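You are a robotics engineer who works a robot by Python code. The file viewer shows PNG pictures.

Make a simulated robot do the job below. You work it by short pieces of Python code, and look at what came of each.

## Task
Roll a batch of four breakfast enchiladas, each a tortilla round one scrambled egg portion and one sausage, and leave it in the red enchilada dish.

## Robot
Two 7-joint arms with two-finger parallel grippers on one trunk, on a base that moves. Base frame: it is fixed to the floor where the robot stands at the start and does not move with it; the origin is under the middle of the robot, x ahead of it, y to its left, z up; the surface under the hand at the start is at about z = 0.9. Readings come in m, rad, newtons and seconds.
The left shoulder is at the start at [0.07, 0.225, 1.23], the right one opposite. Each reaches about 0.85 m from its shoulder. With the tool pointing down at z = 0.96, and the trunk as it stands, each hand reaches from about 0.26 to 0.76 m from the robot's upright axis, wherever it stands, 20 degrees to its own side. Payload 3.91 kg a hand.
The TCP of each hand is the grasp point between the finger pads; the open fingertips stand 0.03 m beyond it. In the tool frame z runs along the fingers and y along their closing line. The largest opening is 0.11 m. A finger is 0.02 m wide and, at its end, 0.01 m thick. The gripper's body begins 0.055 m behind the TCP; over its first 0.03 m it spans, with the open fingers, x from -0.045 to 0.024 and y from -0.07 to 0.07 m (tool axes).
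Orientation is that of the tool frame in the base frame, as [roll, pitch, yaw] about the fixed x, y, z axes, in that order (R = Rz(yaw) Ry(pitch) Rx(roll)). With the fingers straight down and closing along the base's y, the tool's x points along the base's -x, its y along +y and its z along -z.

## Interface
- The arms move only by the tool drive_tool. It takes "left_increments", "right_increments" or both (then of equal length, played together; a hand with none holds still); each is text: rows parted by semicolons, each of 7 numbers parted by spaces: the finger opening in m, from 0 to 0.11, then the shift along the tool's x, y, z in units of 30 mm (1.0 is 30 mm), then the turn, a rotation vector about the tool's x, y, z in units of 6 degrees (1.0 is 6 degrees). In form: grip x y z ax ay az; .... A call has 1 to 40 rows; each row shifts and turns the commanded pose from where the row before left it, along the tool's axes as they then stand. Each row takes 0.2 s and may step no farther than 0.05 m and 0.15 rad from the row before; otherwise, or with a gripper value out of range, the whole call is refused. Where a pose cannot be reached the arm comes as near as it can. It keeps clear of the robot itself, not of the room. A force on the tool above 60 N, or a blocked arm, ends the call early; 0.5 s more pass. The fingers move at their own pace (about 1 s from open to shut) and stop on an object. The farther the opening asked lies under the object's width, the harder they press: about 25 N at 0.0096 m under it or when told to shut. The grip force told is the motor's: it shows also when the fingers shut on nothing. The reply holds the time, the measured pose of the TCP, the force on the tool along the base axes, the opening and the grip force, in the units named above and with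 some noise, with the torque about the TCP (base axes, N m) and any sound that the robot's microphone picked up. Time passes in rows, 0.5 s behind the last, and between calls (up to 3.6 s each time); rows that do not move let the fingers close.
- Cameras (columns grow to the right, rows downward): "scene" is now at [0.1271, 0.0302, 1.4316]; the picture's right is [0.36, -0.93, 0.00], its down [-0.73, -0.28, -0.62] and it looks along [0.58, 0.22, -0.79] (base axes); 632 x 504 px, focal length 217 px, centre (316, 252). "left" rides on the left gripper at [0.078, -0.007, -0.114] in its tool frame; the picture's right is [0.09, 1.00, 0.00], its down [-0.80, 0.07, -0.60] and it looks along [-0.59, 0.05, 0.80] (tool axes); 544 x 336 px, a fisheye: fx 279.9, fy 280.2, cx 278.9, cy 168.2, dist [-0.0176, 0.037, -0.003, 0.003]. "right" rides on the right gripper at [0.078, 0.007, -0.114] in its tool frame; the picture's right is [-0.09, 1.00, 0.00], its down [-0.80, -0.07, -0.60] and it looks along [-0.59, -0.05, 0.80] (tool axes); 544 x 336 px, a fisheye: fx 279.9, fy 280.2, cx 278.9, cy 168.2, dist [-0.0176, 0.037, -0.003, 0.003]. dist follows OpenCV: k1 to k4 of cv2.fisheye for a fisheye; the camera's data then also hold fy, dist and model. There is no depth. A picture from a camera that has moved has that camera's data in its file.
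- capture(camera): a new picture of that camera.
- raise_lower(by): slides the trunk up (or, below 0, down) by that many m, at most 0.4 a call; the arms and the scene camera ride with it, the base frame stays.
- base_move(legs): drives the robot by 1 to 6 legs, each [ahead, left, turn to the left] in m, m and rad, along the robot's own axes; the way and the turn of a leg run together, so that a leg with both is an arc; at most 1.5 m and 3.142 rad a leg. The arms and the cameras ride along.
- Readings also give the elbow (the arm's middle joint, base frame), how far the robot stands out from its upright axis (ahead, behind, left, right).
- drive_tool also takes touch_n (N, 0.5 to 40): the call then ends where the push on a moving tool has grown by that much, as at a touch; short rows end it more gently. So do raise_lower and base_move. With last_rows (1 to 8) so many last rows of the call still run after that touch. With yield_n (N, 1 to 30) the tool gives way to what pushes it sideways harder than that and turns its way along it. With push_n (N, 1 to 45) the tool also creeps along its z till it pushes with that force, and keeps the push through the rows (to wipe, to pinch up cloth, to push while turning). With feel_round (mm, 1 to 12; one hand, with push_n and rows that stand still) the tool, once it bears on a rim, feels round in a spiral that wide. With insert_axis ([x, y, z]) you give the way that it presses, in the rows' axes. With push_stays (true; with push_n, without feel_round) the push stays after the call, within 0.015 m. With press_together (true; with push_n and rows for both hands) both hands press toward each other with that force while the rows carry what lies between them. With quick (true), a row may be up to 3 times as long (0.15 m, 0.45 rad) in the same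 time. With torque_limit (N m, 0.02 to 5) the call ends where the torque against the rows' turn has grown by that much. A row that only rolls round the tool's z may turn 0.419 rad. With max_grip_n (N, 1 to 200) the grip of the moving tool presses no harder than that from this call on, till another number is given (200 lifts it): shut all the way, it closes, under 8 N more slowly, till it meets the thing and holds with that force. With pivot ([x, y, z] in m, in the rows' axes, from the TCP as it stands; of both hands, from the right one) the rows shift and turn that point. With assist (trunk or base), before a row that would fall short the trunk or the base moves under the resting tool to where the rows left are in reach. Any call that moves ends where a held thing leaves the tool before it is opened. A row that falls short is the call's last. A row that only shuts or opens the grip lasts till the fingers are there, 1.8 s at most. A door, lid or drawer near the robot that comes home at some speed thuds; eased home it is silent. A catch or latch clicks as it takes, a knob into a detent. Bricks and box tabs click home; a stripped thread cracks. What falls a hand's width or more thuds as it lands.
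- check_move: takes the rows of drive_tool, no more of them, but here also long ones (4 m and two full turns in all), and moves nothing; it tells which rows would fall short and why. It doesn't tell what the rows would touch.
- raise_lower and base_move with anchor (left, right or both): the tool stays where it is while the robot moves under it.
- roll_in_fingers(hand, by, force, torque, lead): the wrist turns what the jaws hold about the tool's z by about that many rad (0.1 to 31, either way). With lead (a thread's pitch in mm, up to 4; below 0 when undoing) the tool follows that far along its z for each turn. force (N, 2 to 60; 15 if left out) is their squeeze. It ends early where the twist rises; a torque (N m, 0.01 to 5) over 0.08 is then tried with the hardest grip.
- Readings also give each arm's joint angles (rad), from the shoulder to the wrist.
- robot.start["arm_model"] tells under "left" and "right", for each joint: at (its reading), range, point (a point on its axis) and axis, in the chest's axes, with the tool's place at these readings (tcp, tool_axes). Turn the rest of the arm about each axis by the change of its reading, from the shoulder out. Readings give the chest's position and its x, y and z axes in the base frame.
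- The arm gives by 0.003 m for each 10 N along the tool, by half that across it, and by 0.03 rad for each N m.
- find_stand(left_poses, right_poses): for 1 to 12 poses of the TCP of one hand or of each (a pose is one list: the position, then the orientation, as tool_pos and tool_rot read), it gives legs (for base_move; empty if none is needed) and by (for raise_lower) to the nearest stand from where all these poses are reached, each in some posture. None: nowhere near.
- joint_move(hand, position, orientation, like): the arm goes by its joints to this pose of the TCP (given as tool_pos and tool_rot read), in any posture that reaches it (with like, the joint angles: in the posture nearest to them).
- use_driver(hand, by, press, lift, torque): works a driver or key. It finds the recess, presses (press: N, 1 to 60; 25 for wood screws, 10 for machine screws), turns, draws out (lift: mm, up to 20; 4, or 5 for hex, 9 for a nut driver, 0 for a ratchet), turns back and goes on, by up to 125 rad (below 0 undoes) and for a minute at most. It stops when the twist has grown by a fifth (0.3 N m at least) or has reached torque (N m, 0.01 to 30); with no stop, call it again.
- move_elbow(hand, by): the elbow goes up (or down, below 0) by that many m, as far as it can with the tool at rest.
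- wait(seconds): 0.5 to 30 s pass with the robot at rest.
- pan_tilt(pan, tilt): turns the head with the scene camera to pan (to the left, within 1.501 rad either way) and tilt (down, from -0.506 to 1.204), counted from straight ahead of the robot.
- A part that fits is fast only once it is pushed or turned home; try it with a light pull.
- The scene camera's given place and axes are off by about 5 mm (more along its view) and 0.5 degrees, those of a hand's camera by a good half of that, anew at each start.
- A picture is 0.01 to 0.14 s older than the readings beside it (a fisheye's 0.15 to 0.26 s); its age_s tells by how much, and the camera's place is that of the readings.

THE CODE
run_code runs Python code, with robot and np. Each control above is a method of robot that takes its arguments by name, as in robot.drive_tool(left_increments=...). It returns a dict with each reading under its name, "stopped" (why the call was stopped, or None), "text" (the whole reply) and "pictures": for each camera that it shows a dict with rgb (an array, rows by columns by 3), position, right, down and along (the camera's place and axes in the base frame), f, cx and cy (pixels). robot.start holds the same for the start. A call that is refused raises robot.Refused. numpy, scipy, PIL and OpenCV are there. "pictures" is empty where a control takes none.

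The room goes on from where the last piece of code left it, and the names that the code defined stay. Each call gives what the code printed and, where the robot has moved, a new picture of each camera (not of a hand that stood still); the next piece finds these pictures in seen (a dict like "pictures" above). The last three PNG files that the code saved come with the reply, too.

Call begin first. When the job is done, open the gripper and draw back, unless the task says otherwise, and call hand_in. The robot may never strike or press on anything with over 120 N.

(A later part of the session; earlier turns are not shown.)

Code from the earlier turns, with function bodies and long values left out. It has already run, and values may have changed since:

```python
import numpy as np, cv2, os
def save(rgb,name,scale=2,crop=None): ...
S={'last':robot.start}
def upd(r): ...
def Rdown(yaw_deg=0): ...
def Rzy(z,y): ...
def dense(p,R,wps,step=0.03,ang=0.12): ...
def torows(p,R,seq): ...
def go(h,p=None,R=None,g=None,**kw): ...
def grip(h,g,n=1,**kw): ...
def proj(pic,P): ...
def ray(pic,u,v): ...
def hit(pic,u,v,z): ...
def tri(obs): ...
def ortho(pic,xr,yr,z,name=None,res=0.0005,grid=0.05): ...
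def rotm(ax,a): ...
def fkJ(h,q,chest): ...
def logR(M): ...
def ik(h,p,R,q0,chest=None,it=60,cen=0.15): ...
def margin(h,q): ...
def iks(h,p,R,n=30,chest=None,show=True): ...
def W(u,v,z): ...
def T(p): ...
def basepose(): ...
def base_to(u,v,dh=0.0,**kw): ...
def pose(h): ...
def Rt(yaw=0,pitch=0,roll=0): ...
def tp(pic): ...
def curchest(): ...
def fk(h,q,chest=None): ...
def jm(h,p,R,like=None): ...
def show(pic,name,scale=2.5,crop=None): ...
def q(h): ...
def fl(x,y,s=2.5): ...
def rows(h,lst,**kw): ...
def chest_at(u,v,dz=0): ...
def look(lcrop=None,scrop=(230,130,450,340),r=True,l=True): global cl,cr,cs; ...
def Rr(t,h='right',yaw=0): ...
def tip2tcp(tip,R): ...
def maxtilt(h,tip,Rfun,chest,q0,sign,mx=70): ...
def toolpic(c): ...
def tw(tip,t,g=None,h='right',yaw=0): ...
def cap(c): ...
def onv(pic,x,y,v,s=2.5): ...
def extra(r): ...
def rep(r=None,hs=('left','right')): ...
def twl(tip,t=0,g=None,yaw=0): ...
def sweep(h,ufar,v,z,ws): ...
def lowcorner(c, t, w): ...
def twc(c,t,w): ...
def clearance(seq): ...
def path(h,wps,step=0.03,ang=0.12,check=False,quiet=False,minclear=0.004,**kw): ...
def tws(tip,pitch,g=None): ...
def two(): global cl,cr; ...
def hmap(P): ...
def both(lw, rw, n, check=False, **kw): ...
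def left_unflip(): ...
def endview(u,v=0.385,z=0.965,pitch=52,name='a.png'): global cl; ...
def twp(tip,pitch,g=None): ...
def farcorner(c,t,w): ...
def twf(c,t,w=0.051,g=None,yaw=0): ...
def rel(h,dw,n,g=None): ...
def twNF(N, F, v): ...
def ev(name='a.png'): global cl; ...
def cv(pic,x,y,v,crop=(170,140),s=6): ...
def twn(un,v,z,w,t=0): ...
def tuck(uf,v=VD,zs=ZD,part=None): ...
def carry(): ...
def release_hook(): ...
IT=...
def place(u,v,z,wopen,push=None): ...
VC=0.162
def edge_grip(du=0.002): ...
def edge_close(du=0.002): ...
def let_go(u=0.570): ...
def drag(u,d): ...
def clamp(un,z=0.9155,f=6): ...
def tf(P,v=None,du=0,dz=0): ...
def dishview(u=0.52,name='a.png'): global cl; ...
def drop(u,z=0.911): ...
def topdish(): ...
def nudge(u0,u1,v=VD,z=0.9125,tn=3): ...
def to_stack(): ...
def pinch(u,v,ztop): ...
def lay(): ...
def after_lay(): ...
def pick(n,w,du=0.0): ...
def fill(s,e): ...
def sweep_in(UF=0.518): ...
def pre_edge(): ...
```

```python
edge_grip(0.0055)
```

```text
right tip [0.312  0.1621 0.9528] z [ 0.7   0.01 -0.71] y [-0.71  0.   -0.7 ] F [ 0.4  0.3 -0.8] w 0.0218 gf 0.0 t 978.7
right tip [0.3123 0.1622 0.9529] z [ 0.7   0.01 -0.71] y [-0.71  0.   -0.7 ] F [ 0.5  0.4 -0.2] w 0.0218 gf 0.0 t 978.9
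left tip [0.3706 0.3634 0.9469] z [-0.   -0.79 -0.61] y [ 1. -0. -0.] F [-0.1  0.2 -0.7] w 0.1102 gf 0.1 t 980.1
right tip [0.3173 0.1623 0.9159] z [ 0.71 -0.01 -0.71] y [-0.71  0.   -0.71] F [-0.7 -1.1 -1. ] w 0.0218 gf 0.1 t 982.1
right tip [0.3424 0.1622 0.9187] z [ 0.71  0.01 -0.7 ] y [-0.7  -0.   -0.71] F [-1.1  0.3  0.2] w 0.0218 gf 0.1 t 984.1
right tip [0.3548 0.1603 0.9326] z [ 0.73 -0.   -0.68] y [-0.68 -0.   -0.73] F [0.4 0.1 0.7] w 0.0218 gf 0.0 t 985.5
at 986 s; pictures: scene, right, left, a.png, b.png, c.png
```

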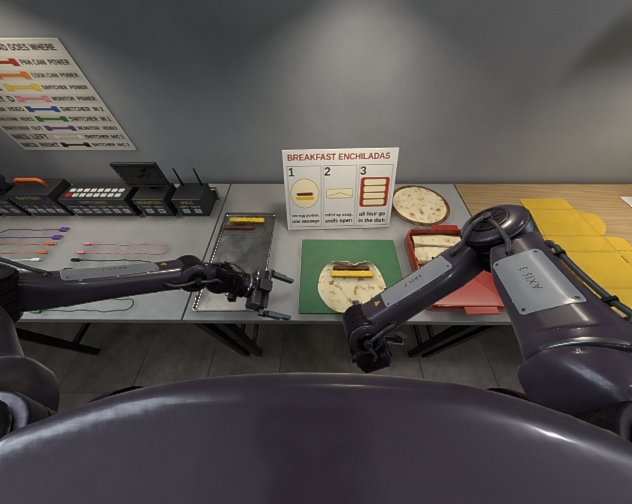

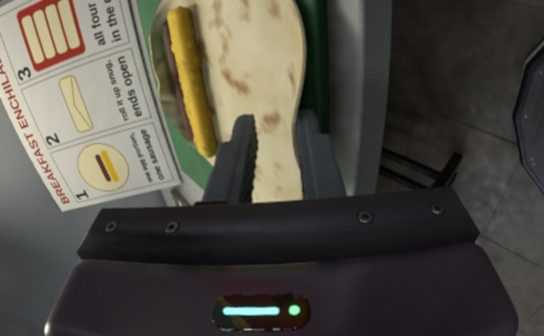

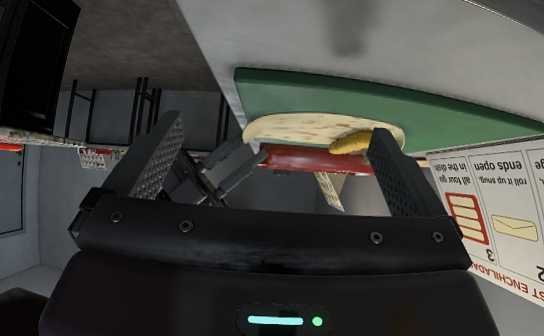

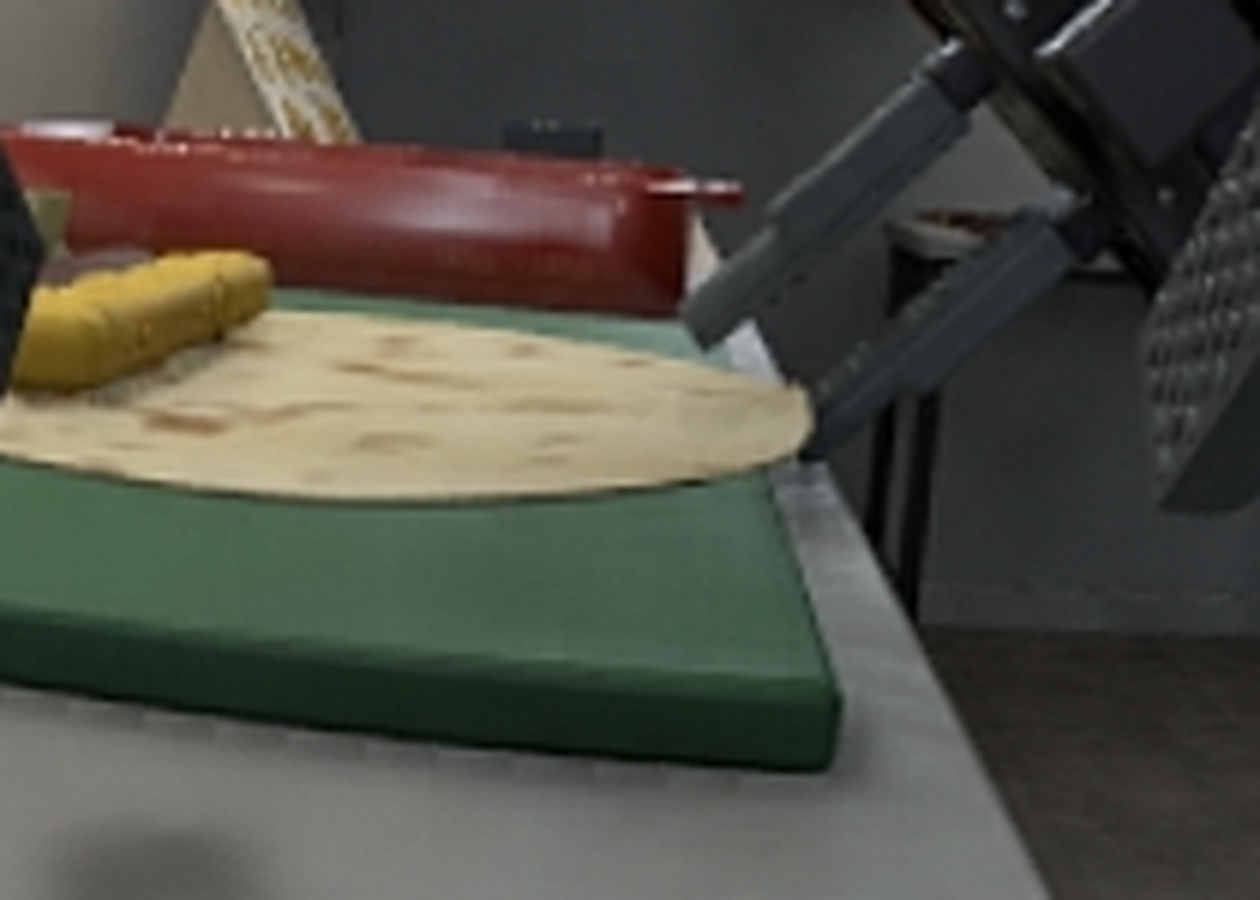

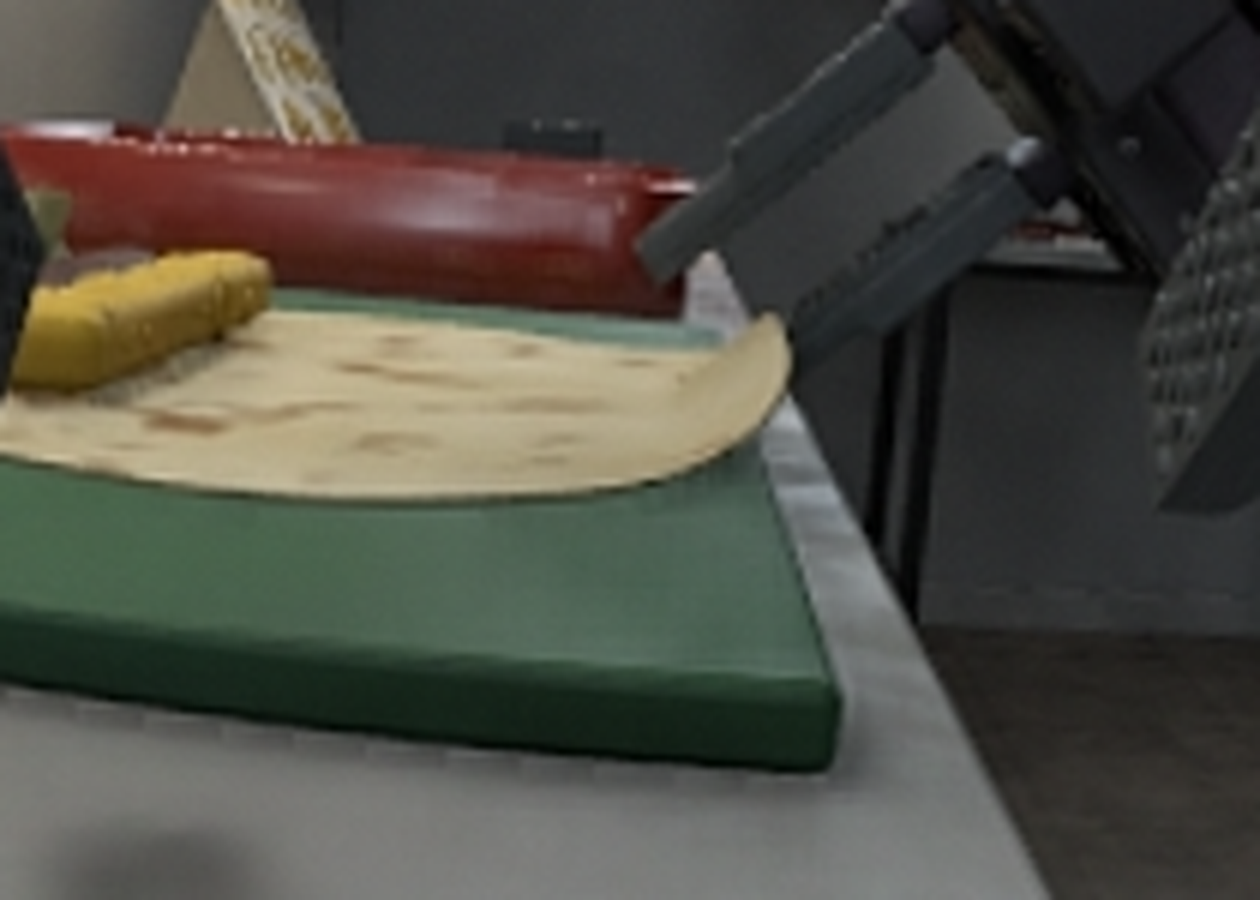

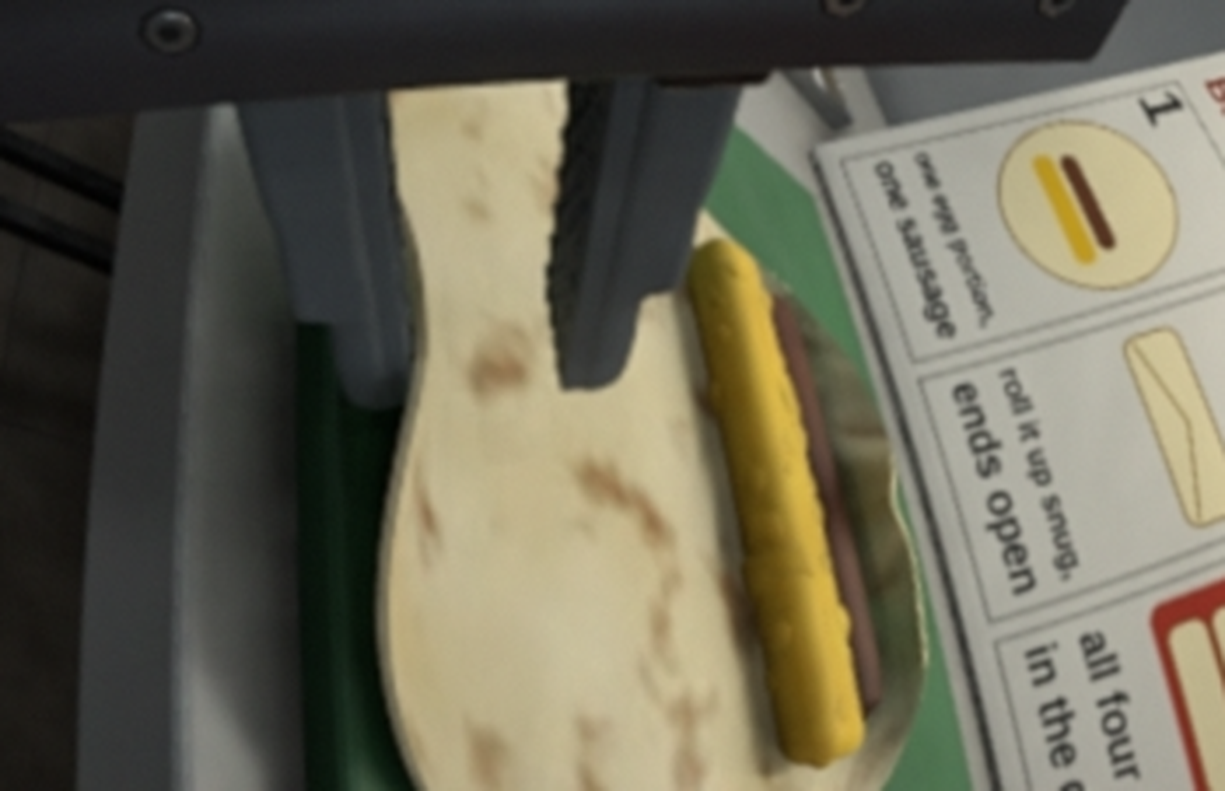

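```python
edge_close(0.0055)
endview(0.49,0.385,0.965,52,'a.png')
LF=[([0.49,0.42,1.05],Rt(-90,25),0.11),([0.50,0.44,1.07],Rt(-90,0),0.11),([0.50,0.44,1.07],Rt(-180,0),0.0),([0.50,0.44,1.07],Rt(-270,0),0.0),tws([0.51,0.36,1.0],45,0.0),tws([0.55,0.30,0.955],61,0.0)]
path('left',LF,check=True,ang=0.14,step=0.04)
```

```text
right tip [0.3488 0.1627 0.925 ] z [ 0.73 -0.   -0.68] y [-0.68 -0.   -0.73] F [-0.3 -0.3 -0.5] w 0.0062 gf 0.0 t 987.2
right tip [0.3498 0.1629 0.9251] z [ 0.73 -0.   -0.68] y [-0.68 -0.   -0.73] F [-0.2 -0.  -0.1] w 0.002 gf 12.2 t 987.8
right tip [0.4046 0.1625 0.988 ] z [ 0.17 -0.   -0.98] y [-0.98  0.   -0.17] F [-0.2  0.   0.6] w 0.002 gf 13.3 t 991.9
base [0.1018 0.2796 0.013 ] None
left tip [0.4955 0.3628 0.9474] z [-0.   -0.79 -0.61] y [ 1. -0. -0.] F [-0.1  0.3  0.2] w 0.1102 gf 0.1 t 995.3
right tip [0.4041 0.1626 0.9872] z [ 0.18 -0.   -0.98] y [-0.98  0.   -0.18] F [-0.2 -0.  -0.1] w 0.002 gf 12.6 t 995.3
left tip [0.4903 0.3621 0.9457] z [-0.   -0.79 -0.61] y [ 1. -0. -0.] F [ 0.1  0.7 -0.8] w 0.1102 gf 0.0 t 996.1
every row is in reach
at 997 s; pictures: scene, right, left, a.png
```

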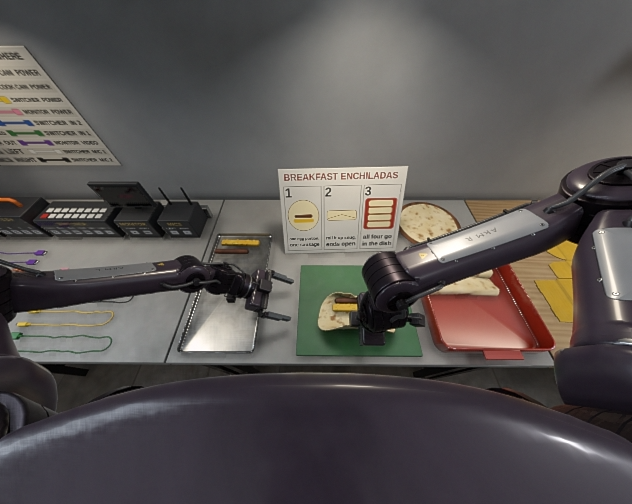

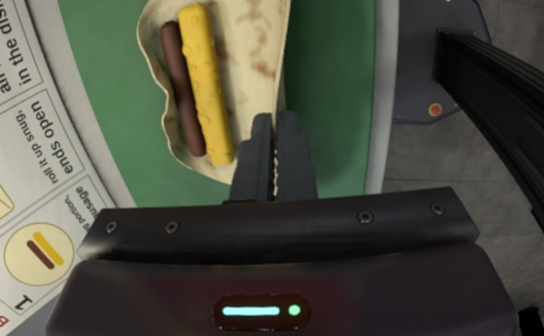

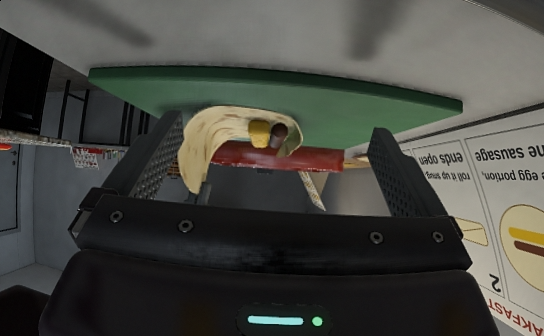

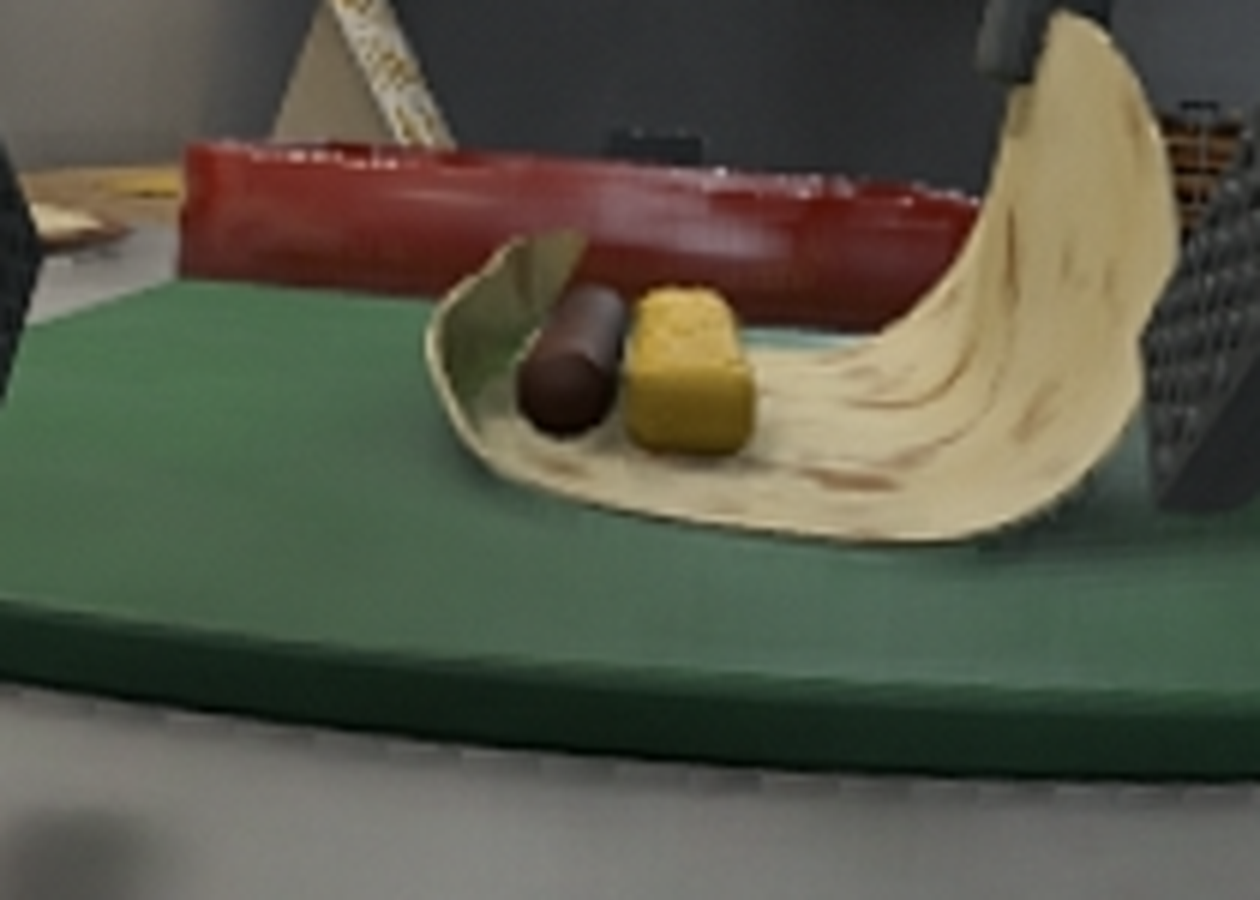

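```python
path('left',LF,ang=0.14,step=0.04,max_grip_n=20)
H1=[tws([0.55,0.24,0.950],66,0.0),tws([0.548,0.182,0.9465],68,0.0)]
H2=[tws([0.502,0.182,0.9465],68,0.0)]
path('left',H1+H2,check=True)
path('left',H1,step=0.015)
cr=cap('right'); show(cr,'a.png',3,(130,60,544,336))
path('left',H2,step=0.005,touch_n=3)
robot.wait(seconds=0.5)
cr=cap('right'); show(cr,'b.png',3,(130,60,544,336)); cl=cap('left'); save(cl['rgb'],'c.png',3,(90,0,490,230))
```

```text
left tip [0.5495 0.302  0.9557] z [ 0.   -0.87 -0.49] y [-1. -0. -0.] F [ 0.1  0.5 -1.1] w 0.0 gf 3.0 t 1006.7
every row is in reach
left tip [0.5488 0.1805 0.9479] z [ 0.   -0.93 -0.38] y [-1. -0. -0.] F [ 0.  -0.5  0.9] w 0.0 gf 2.6 t 1009.9
left tip [0.5022 0.182  0.947 ] z [ 0.   -0.93 -0.38] y [-1. -0. -0.] F [-0.2  0.5 -0.8] w 0.0 gf 2.7 t 1012.3
at 1014 s; pictures: scene, left, a.png, b.png, c.png
```

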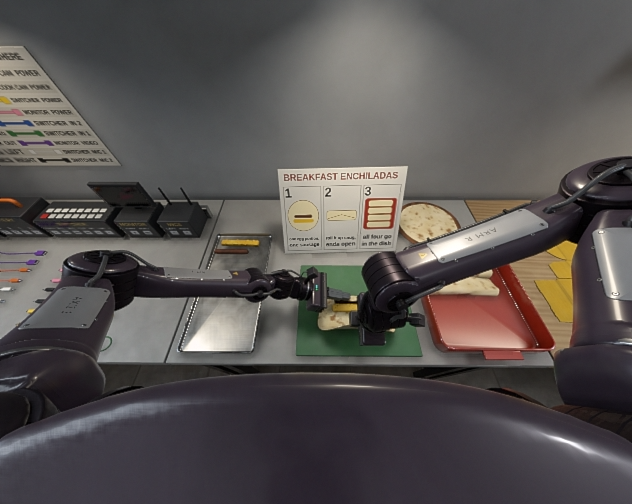

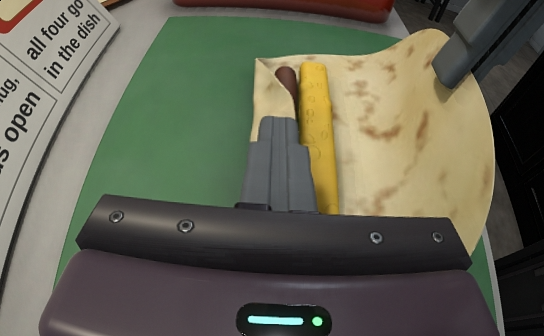

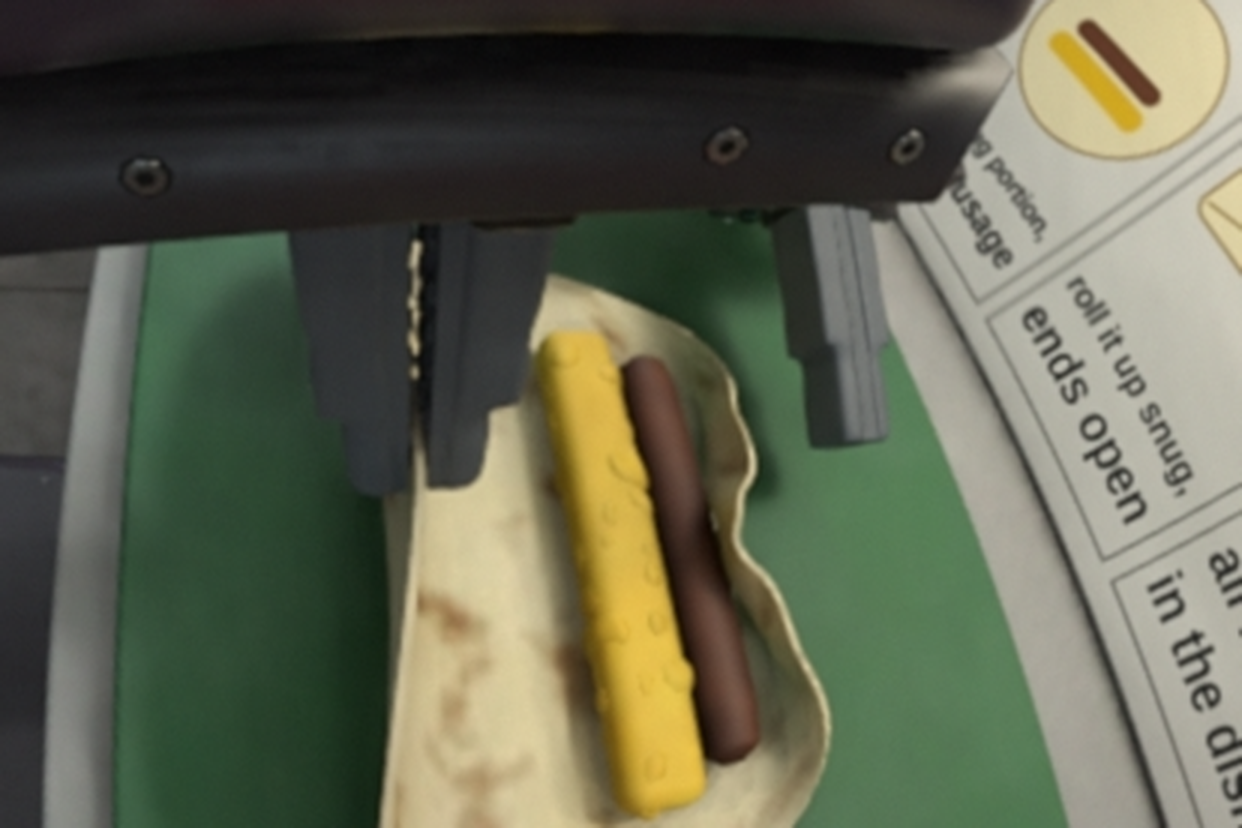

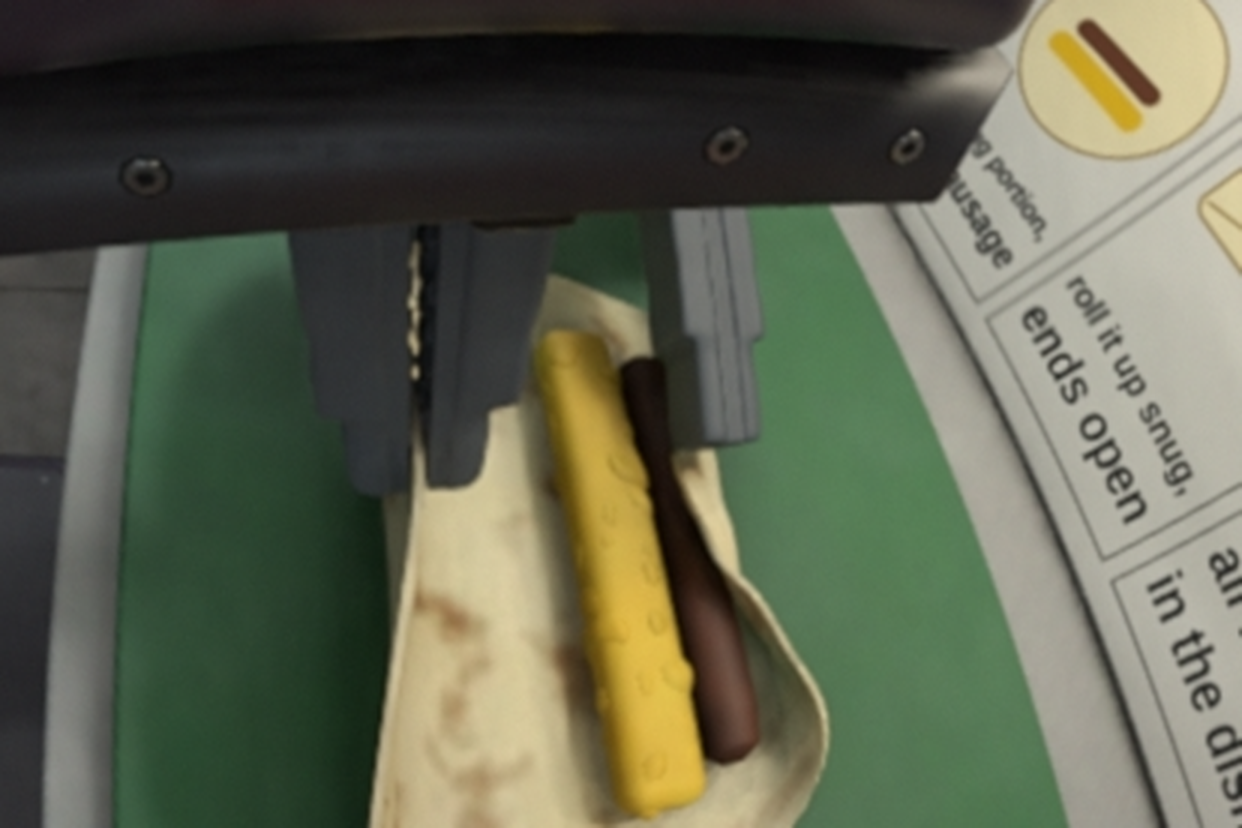

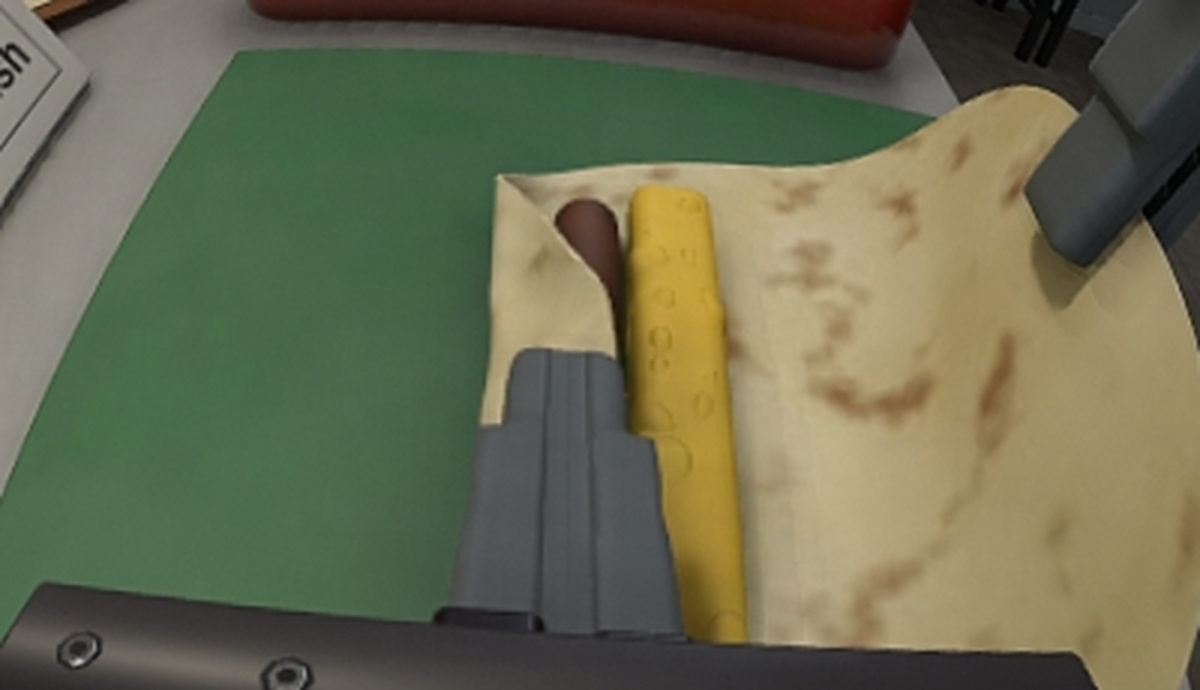

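```python
B1=[tw([0.445,VC,1.008],8,0.0),tw([0.486,VC,1.011],22,0.0),tw([0.514,VC,0.994],29,0.0),tw([0.530,VC,0.974],30,0.0)]
B2=[tw([0.535,VC,0.962],30,0.0),tw([0.539,VC,0.950],30,0.0),tw([0.542,VC,0.940],29,0.0)]
B3=[tw([0.552,VC,0.930],26,0.0),tw([0.580,VC,0.926],19,0.0)]
r=path('right',B1+B2+B3,check=True)
```

```text
every row is in reach
at 1014 s; pictures: scene
```

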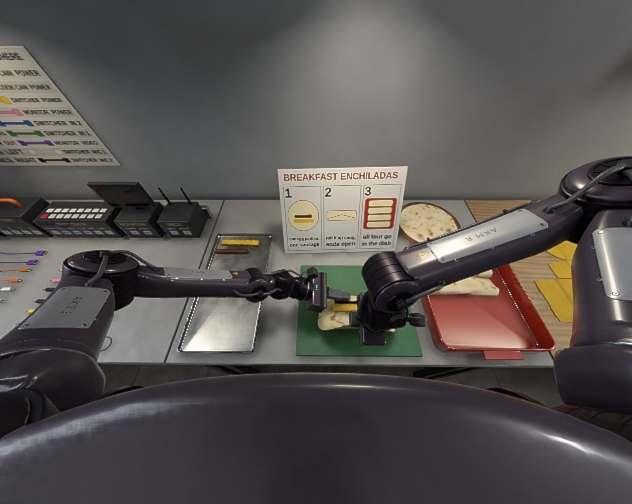

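```python
path('right',B1+[B2[0]],step=0.009)
robot.wait(seconds=0.5)
cr=cap('right'); show(cr,'b.png',3,(130,60,544,336)); cl=cap('left'); save(cl['rgb'],'c.png',3,(90,0,490,230)); rep()
```

```text
right tip [0.5354 0.1611 0.9624] z [-0.5  -0.   -0.87] y [-0.87 -0.    0.5 ] F [-0.7  0.3  0.1] w 0.002 gf 12.2 t 1018.8
left tip [0.5024 0.1825 0.947 ] z [ 0.   -0.93 -0.38] y [-1. -0. -0.] F [-0.1  0.3  0.2] w 0.0 gf 3.2 t 1018.8
right tip [0.5354 0.1611 0.9624] z [-0.5  -0.   -0.87] y [-0.87 -0.    0.5 ] F [-0.2 -0.  -0.1] w 0.002 gf 12.2 t 1018.8
at 1019 s; pictures: scene, right, b.png, c.png
```

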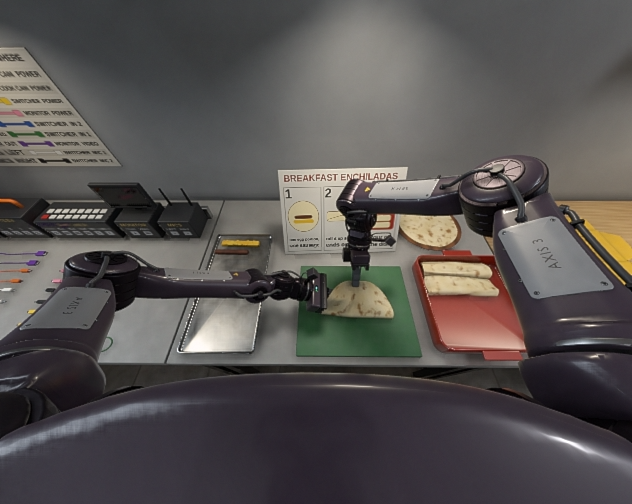

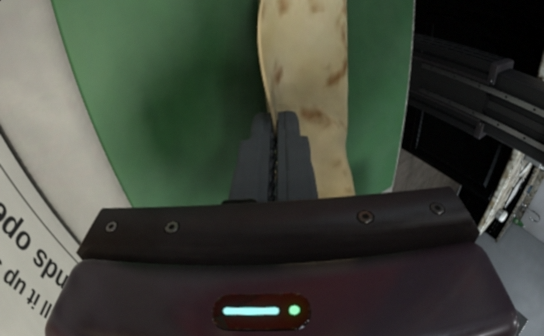

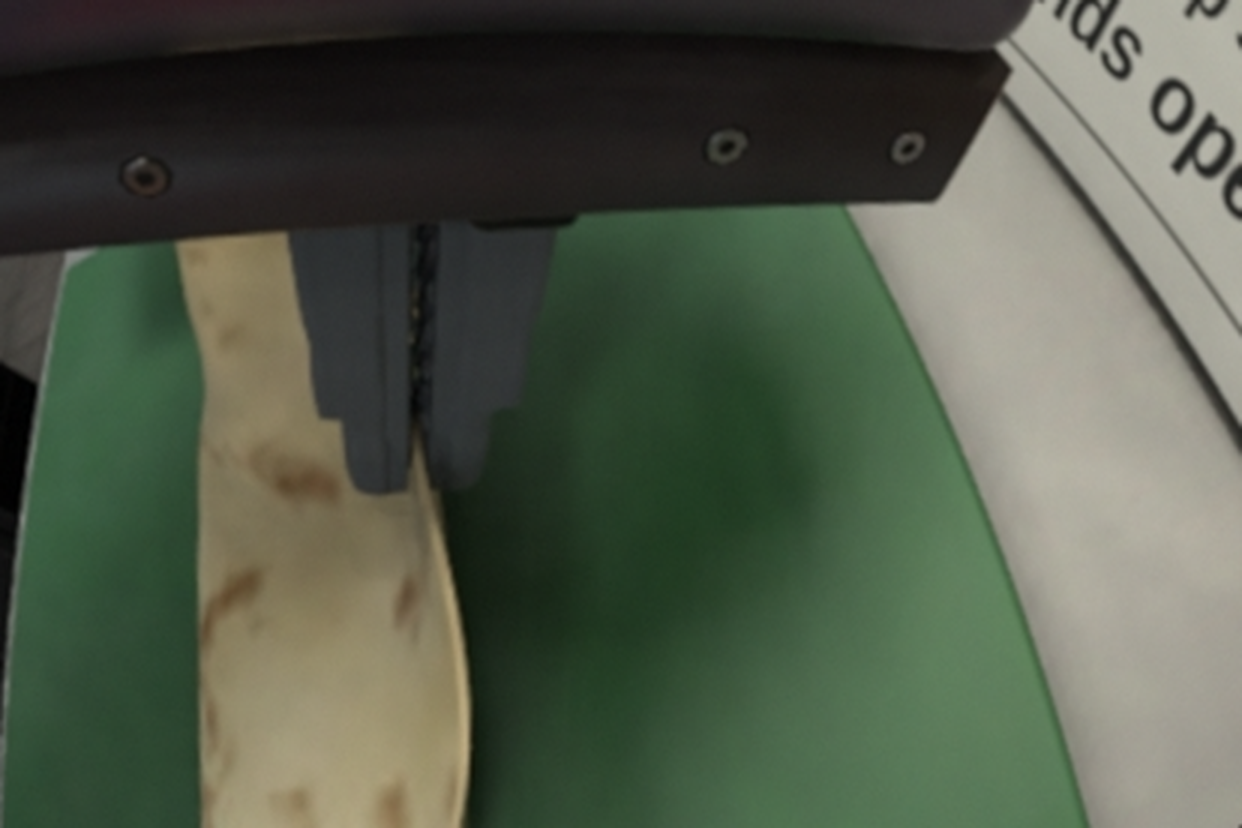

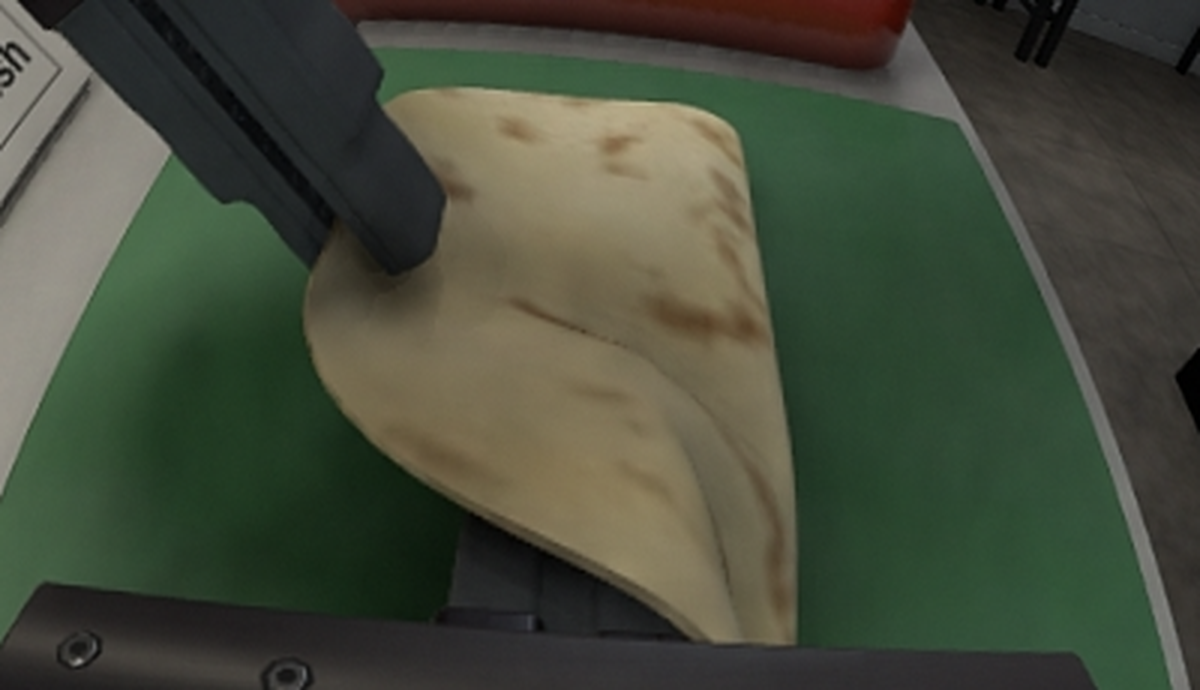

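```python
def slide_out():
    both([tws([0.502,0.190,0.9465],68,0.0),tws([0.502,0.215,0.9465],68,0.0),tws([0.502,0.255,0.947],68,0.0),tws([0.502,0.31,0.950],68,0.0)],
         [tw([0.537,VC,0.948],30,0.0),tw([0.539,VC,0.939],29,0.0),tw([0.541,VC,0.934],28,0.0),tw([0.543,VC,0.932],28,0.0)],16)
    cl=cap('left'); save(cl['rgb'],'a.png',3,(90,0,490,230))
    left_unflip()
    endview(0.50,0.385,0.965,52,'b.png')
slide_out()
```

```text
left tip [0.501  0.3103 0.9491] z [-0.01 -0.93 -0.38] y [-1.    0.01  0.  ] F [-0.2 -0.7 -0.1] w 0.0 gf 3.6 t 1023.6
right tip [0.5437 0.163  0.9323] z [-0.47 -0.   -0.88] y [-0.88  0.    0.47] F [ 0.1 -0.3 -0.3] w 0.002 gf 12.7 t 1023.6
left tip [0.5014 0.4393 1.0397] z [-0. -0. -1.] y [ 1.  0. -0.] F [0.6 0.3 0.6] w 0.1099 gf 0.1 t 1030.7
left tip [0.4999 0.3623 0.9464] z [ 0.   -0.79 -0.61] y [ 1. -0.  0.] F [ 0.5  0.2 -0.8] w 0.1099 gf 0.1 t 1032.6
at 1033 s; pictures: scene, right, left, a.png, b.png
```

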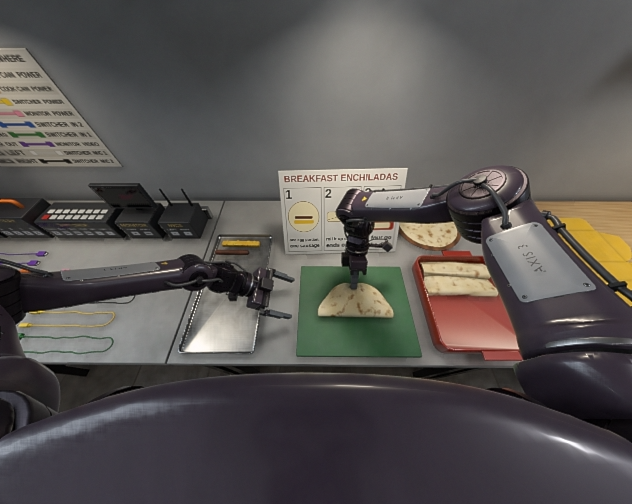

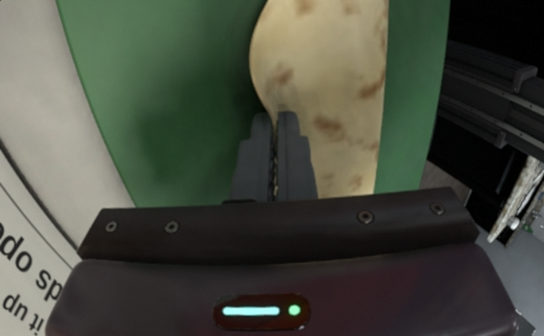

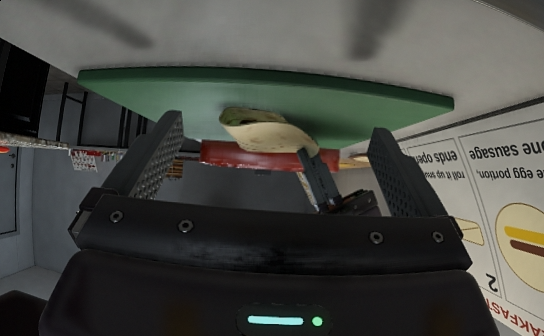

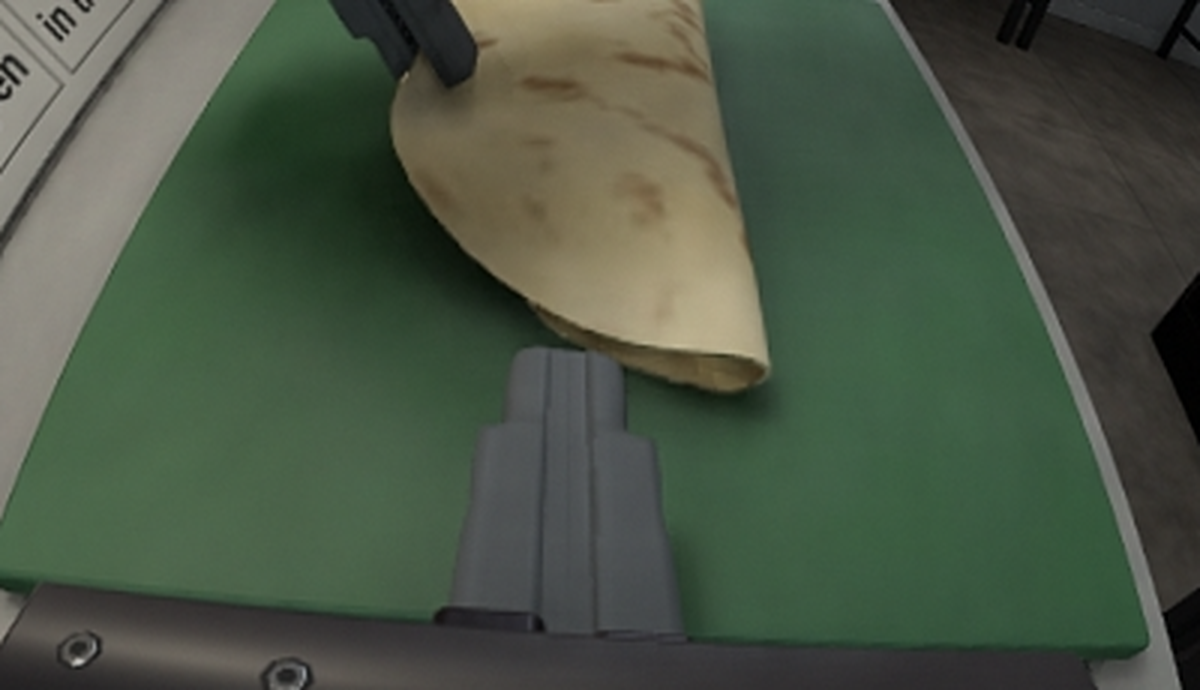

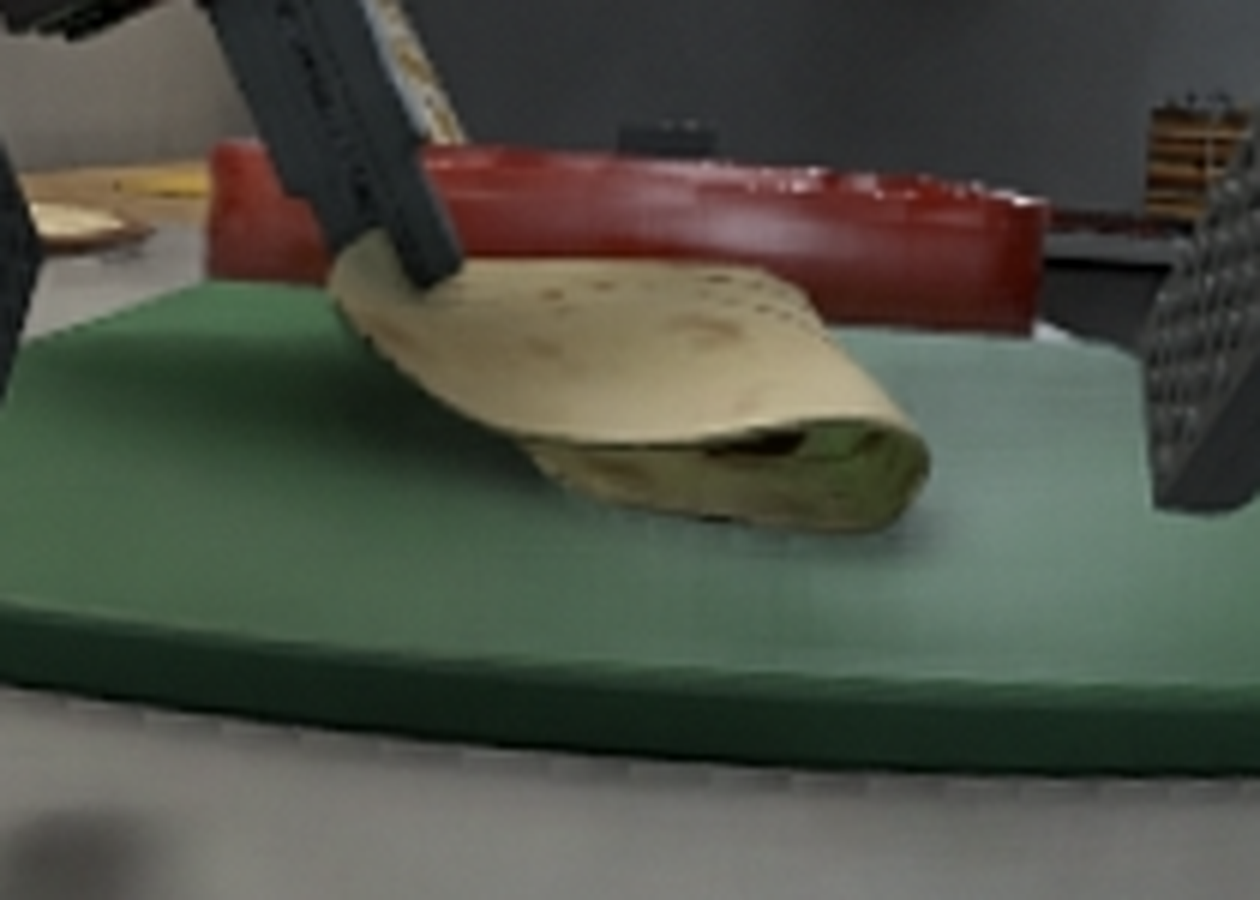

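```python
path('right',[tw([0.550,VC,0.926],27,0.0),tw([0.570,VC,0.923],22,0.0),tw([0.594,VC,0.923],16,0.0)],step=0.005)
robot.wait(seconds=0.5); ev('a.png')
def let_go(u,z=0.924):
    path('right',[twNF((u,z),(u+0.010,z-0.0025),VC),twNF((u,z),(u+0.022,z-0.003),VC),twNF((u,z+0.002),(u+0.032,z),VC),twNF((u,z+0.004),(u+0.034,z+0.003),VC),tw([u+0.017,VC,0.95],0,0.04),tw([u-0.06,VC,0.98],0,0.085)],step=0.015,max_grip_n=20)
    robot.wait(seconds=0.7)
    ev('b.png'); cr=cap('right'); ortho(cr,(0.44,0.64),(0.03,0.30),0.925,'c.png',res=0.0003,grid=0.01)
let_go(0.594)
```

```text
right tip [0.5928 0.1606 0.9232] z [-0.28  0.   -0.96] y [-0.96  0.    0.28] F [-1.1 -0.7  0.3] w 0.002 gf 12.5 t 1035.7
right tip [0.5342 0.1622 0.9787] z [-0.  0. -1.] y [-1.  0.  0.] F [ 0.6 -0.5 -0.5] w 0.0843 gf 0.1 t 1039.1
at 1040 s; pictures: scene, right, a.png, b.png, c.png
```

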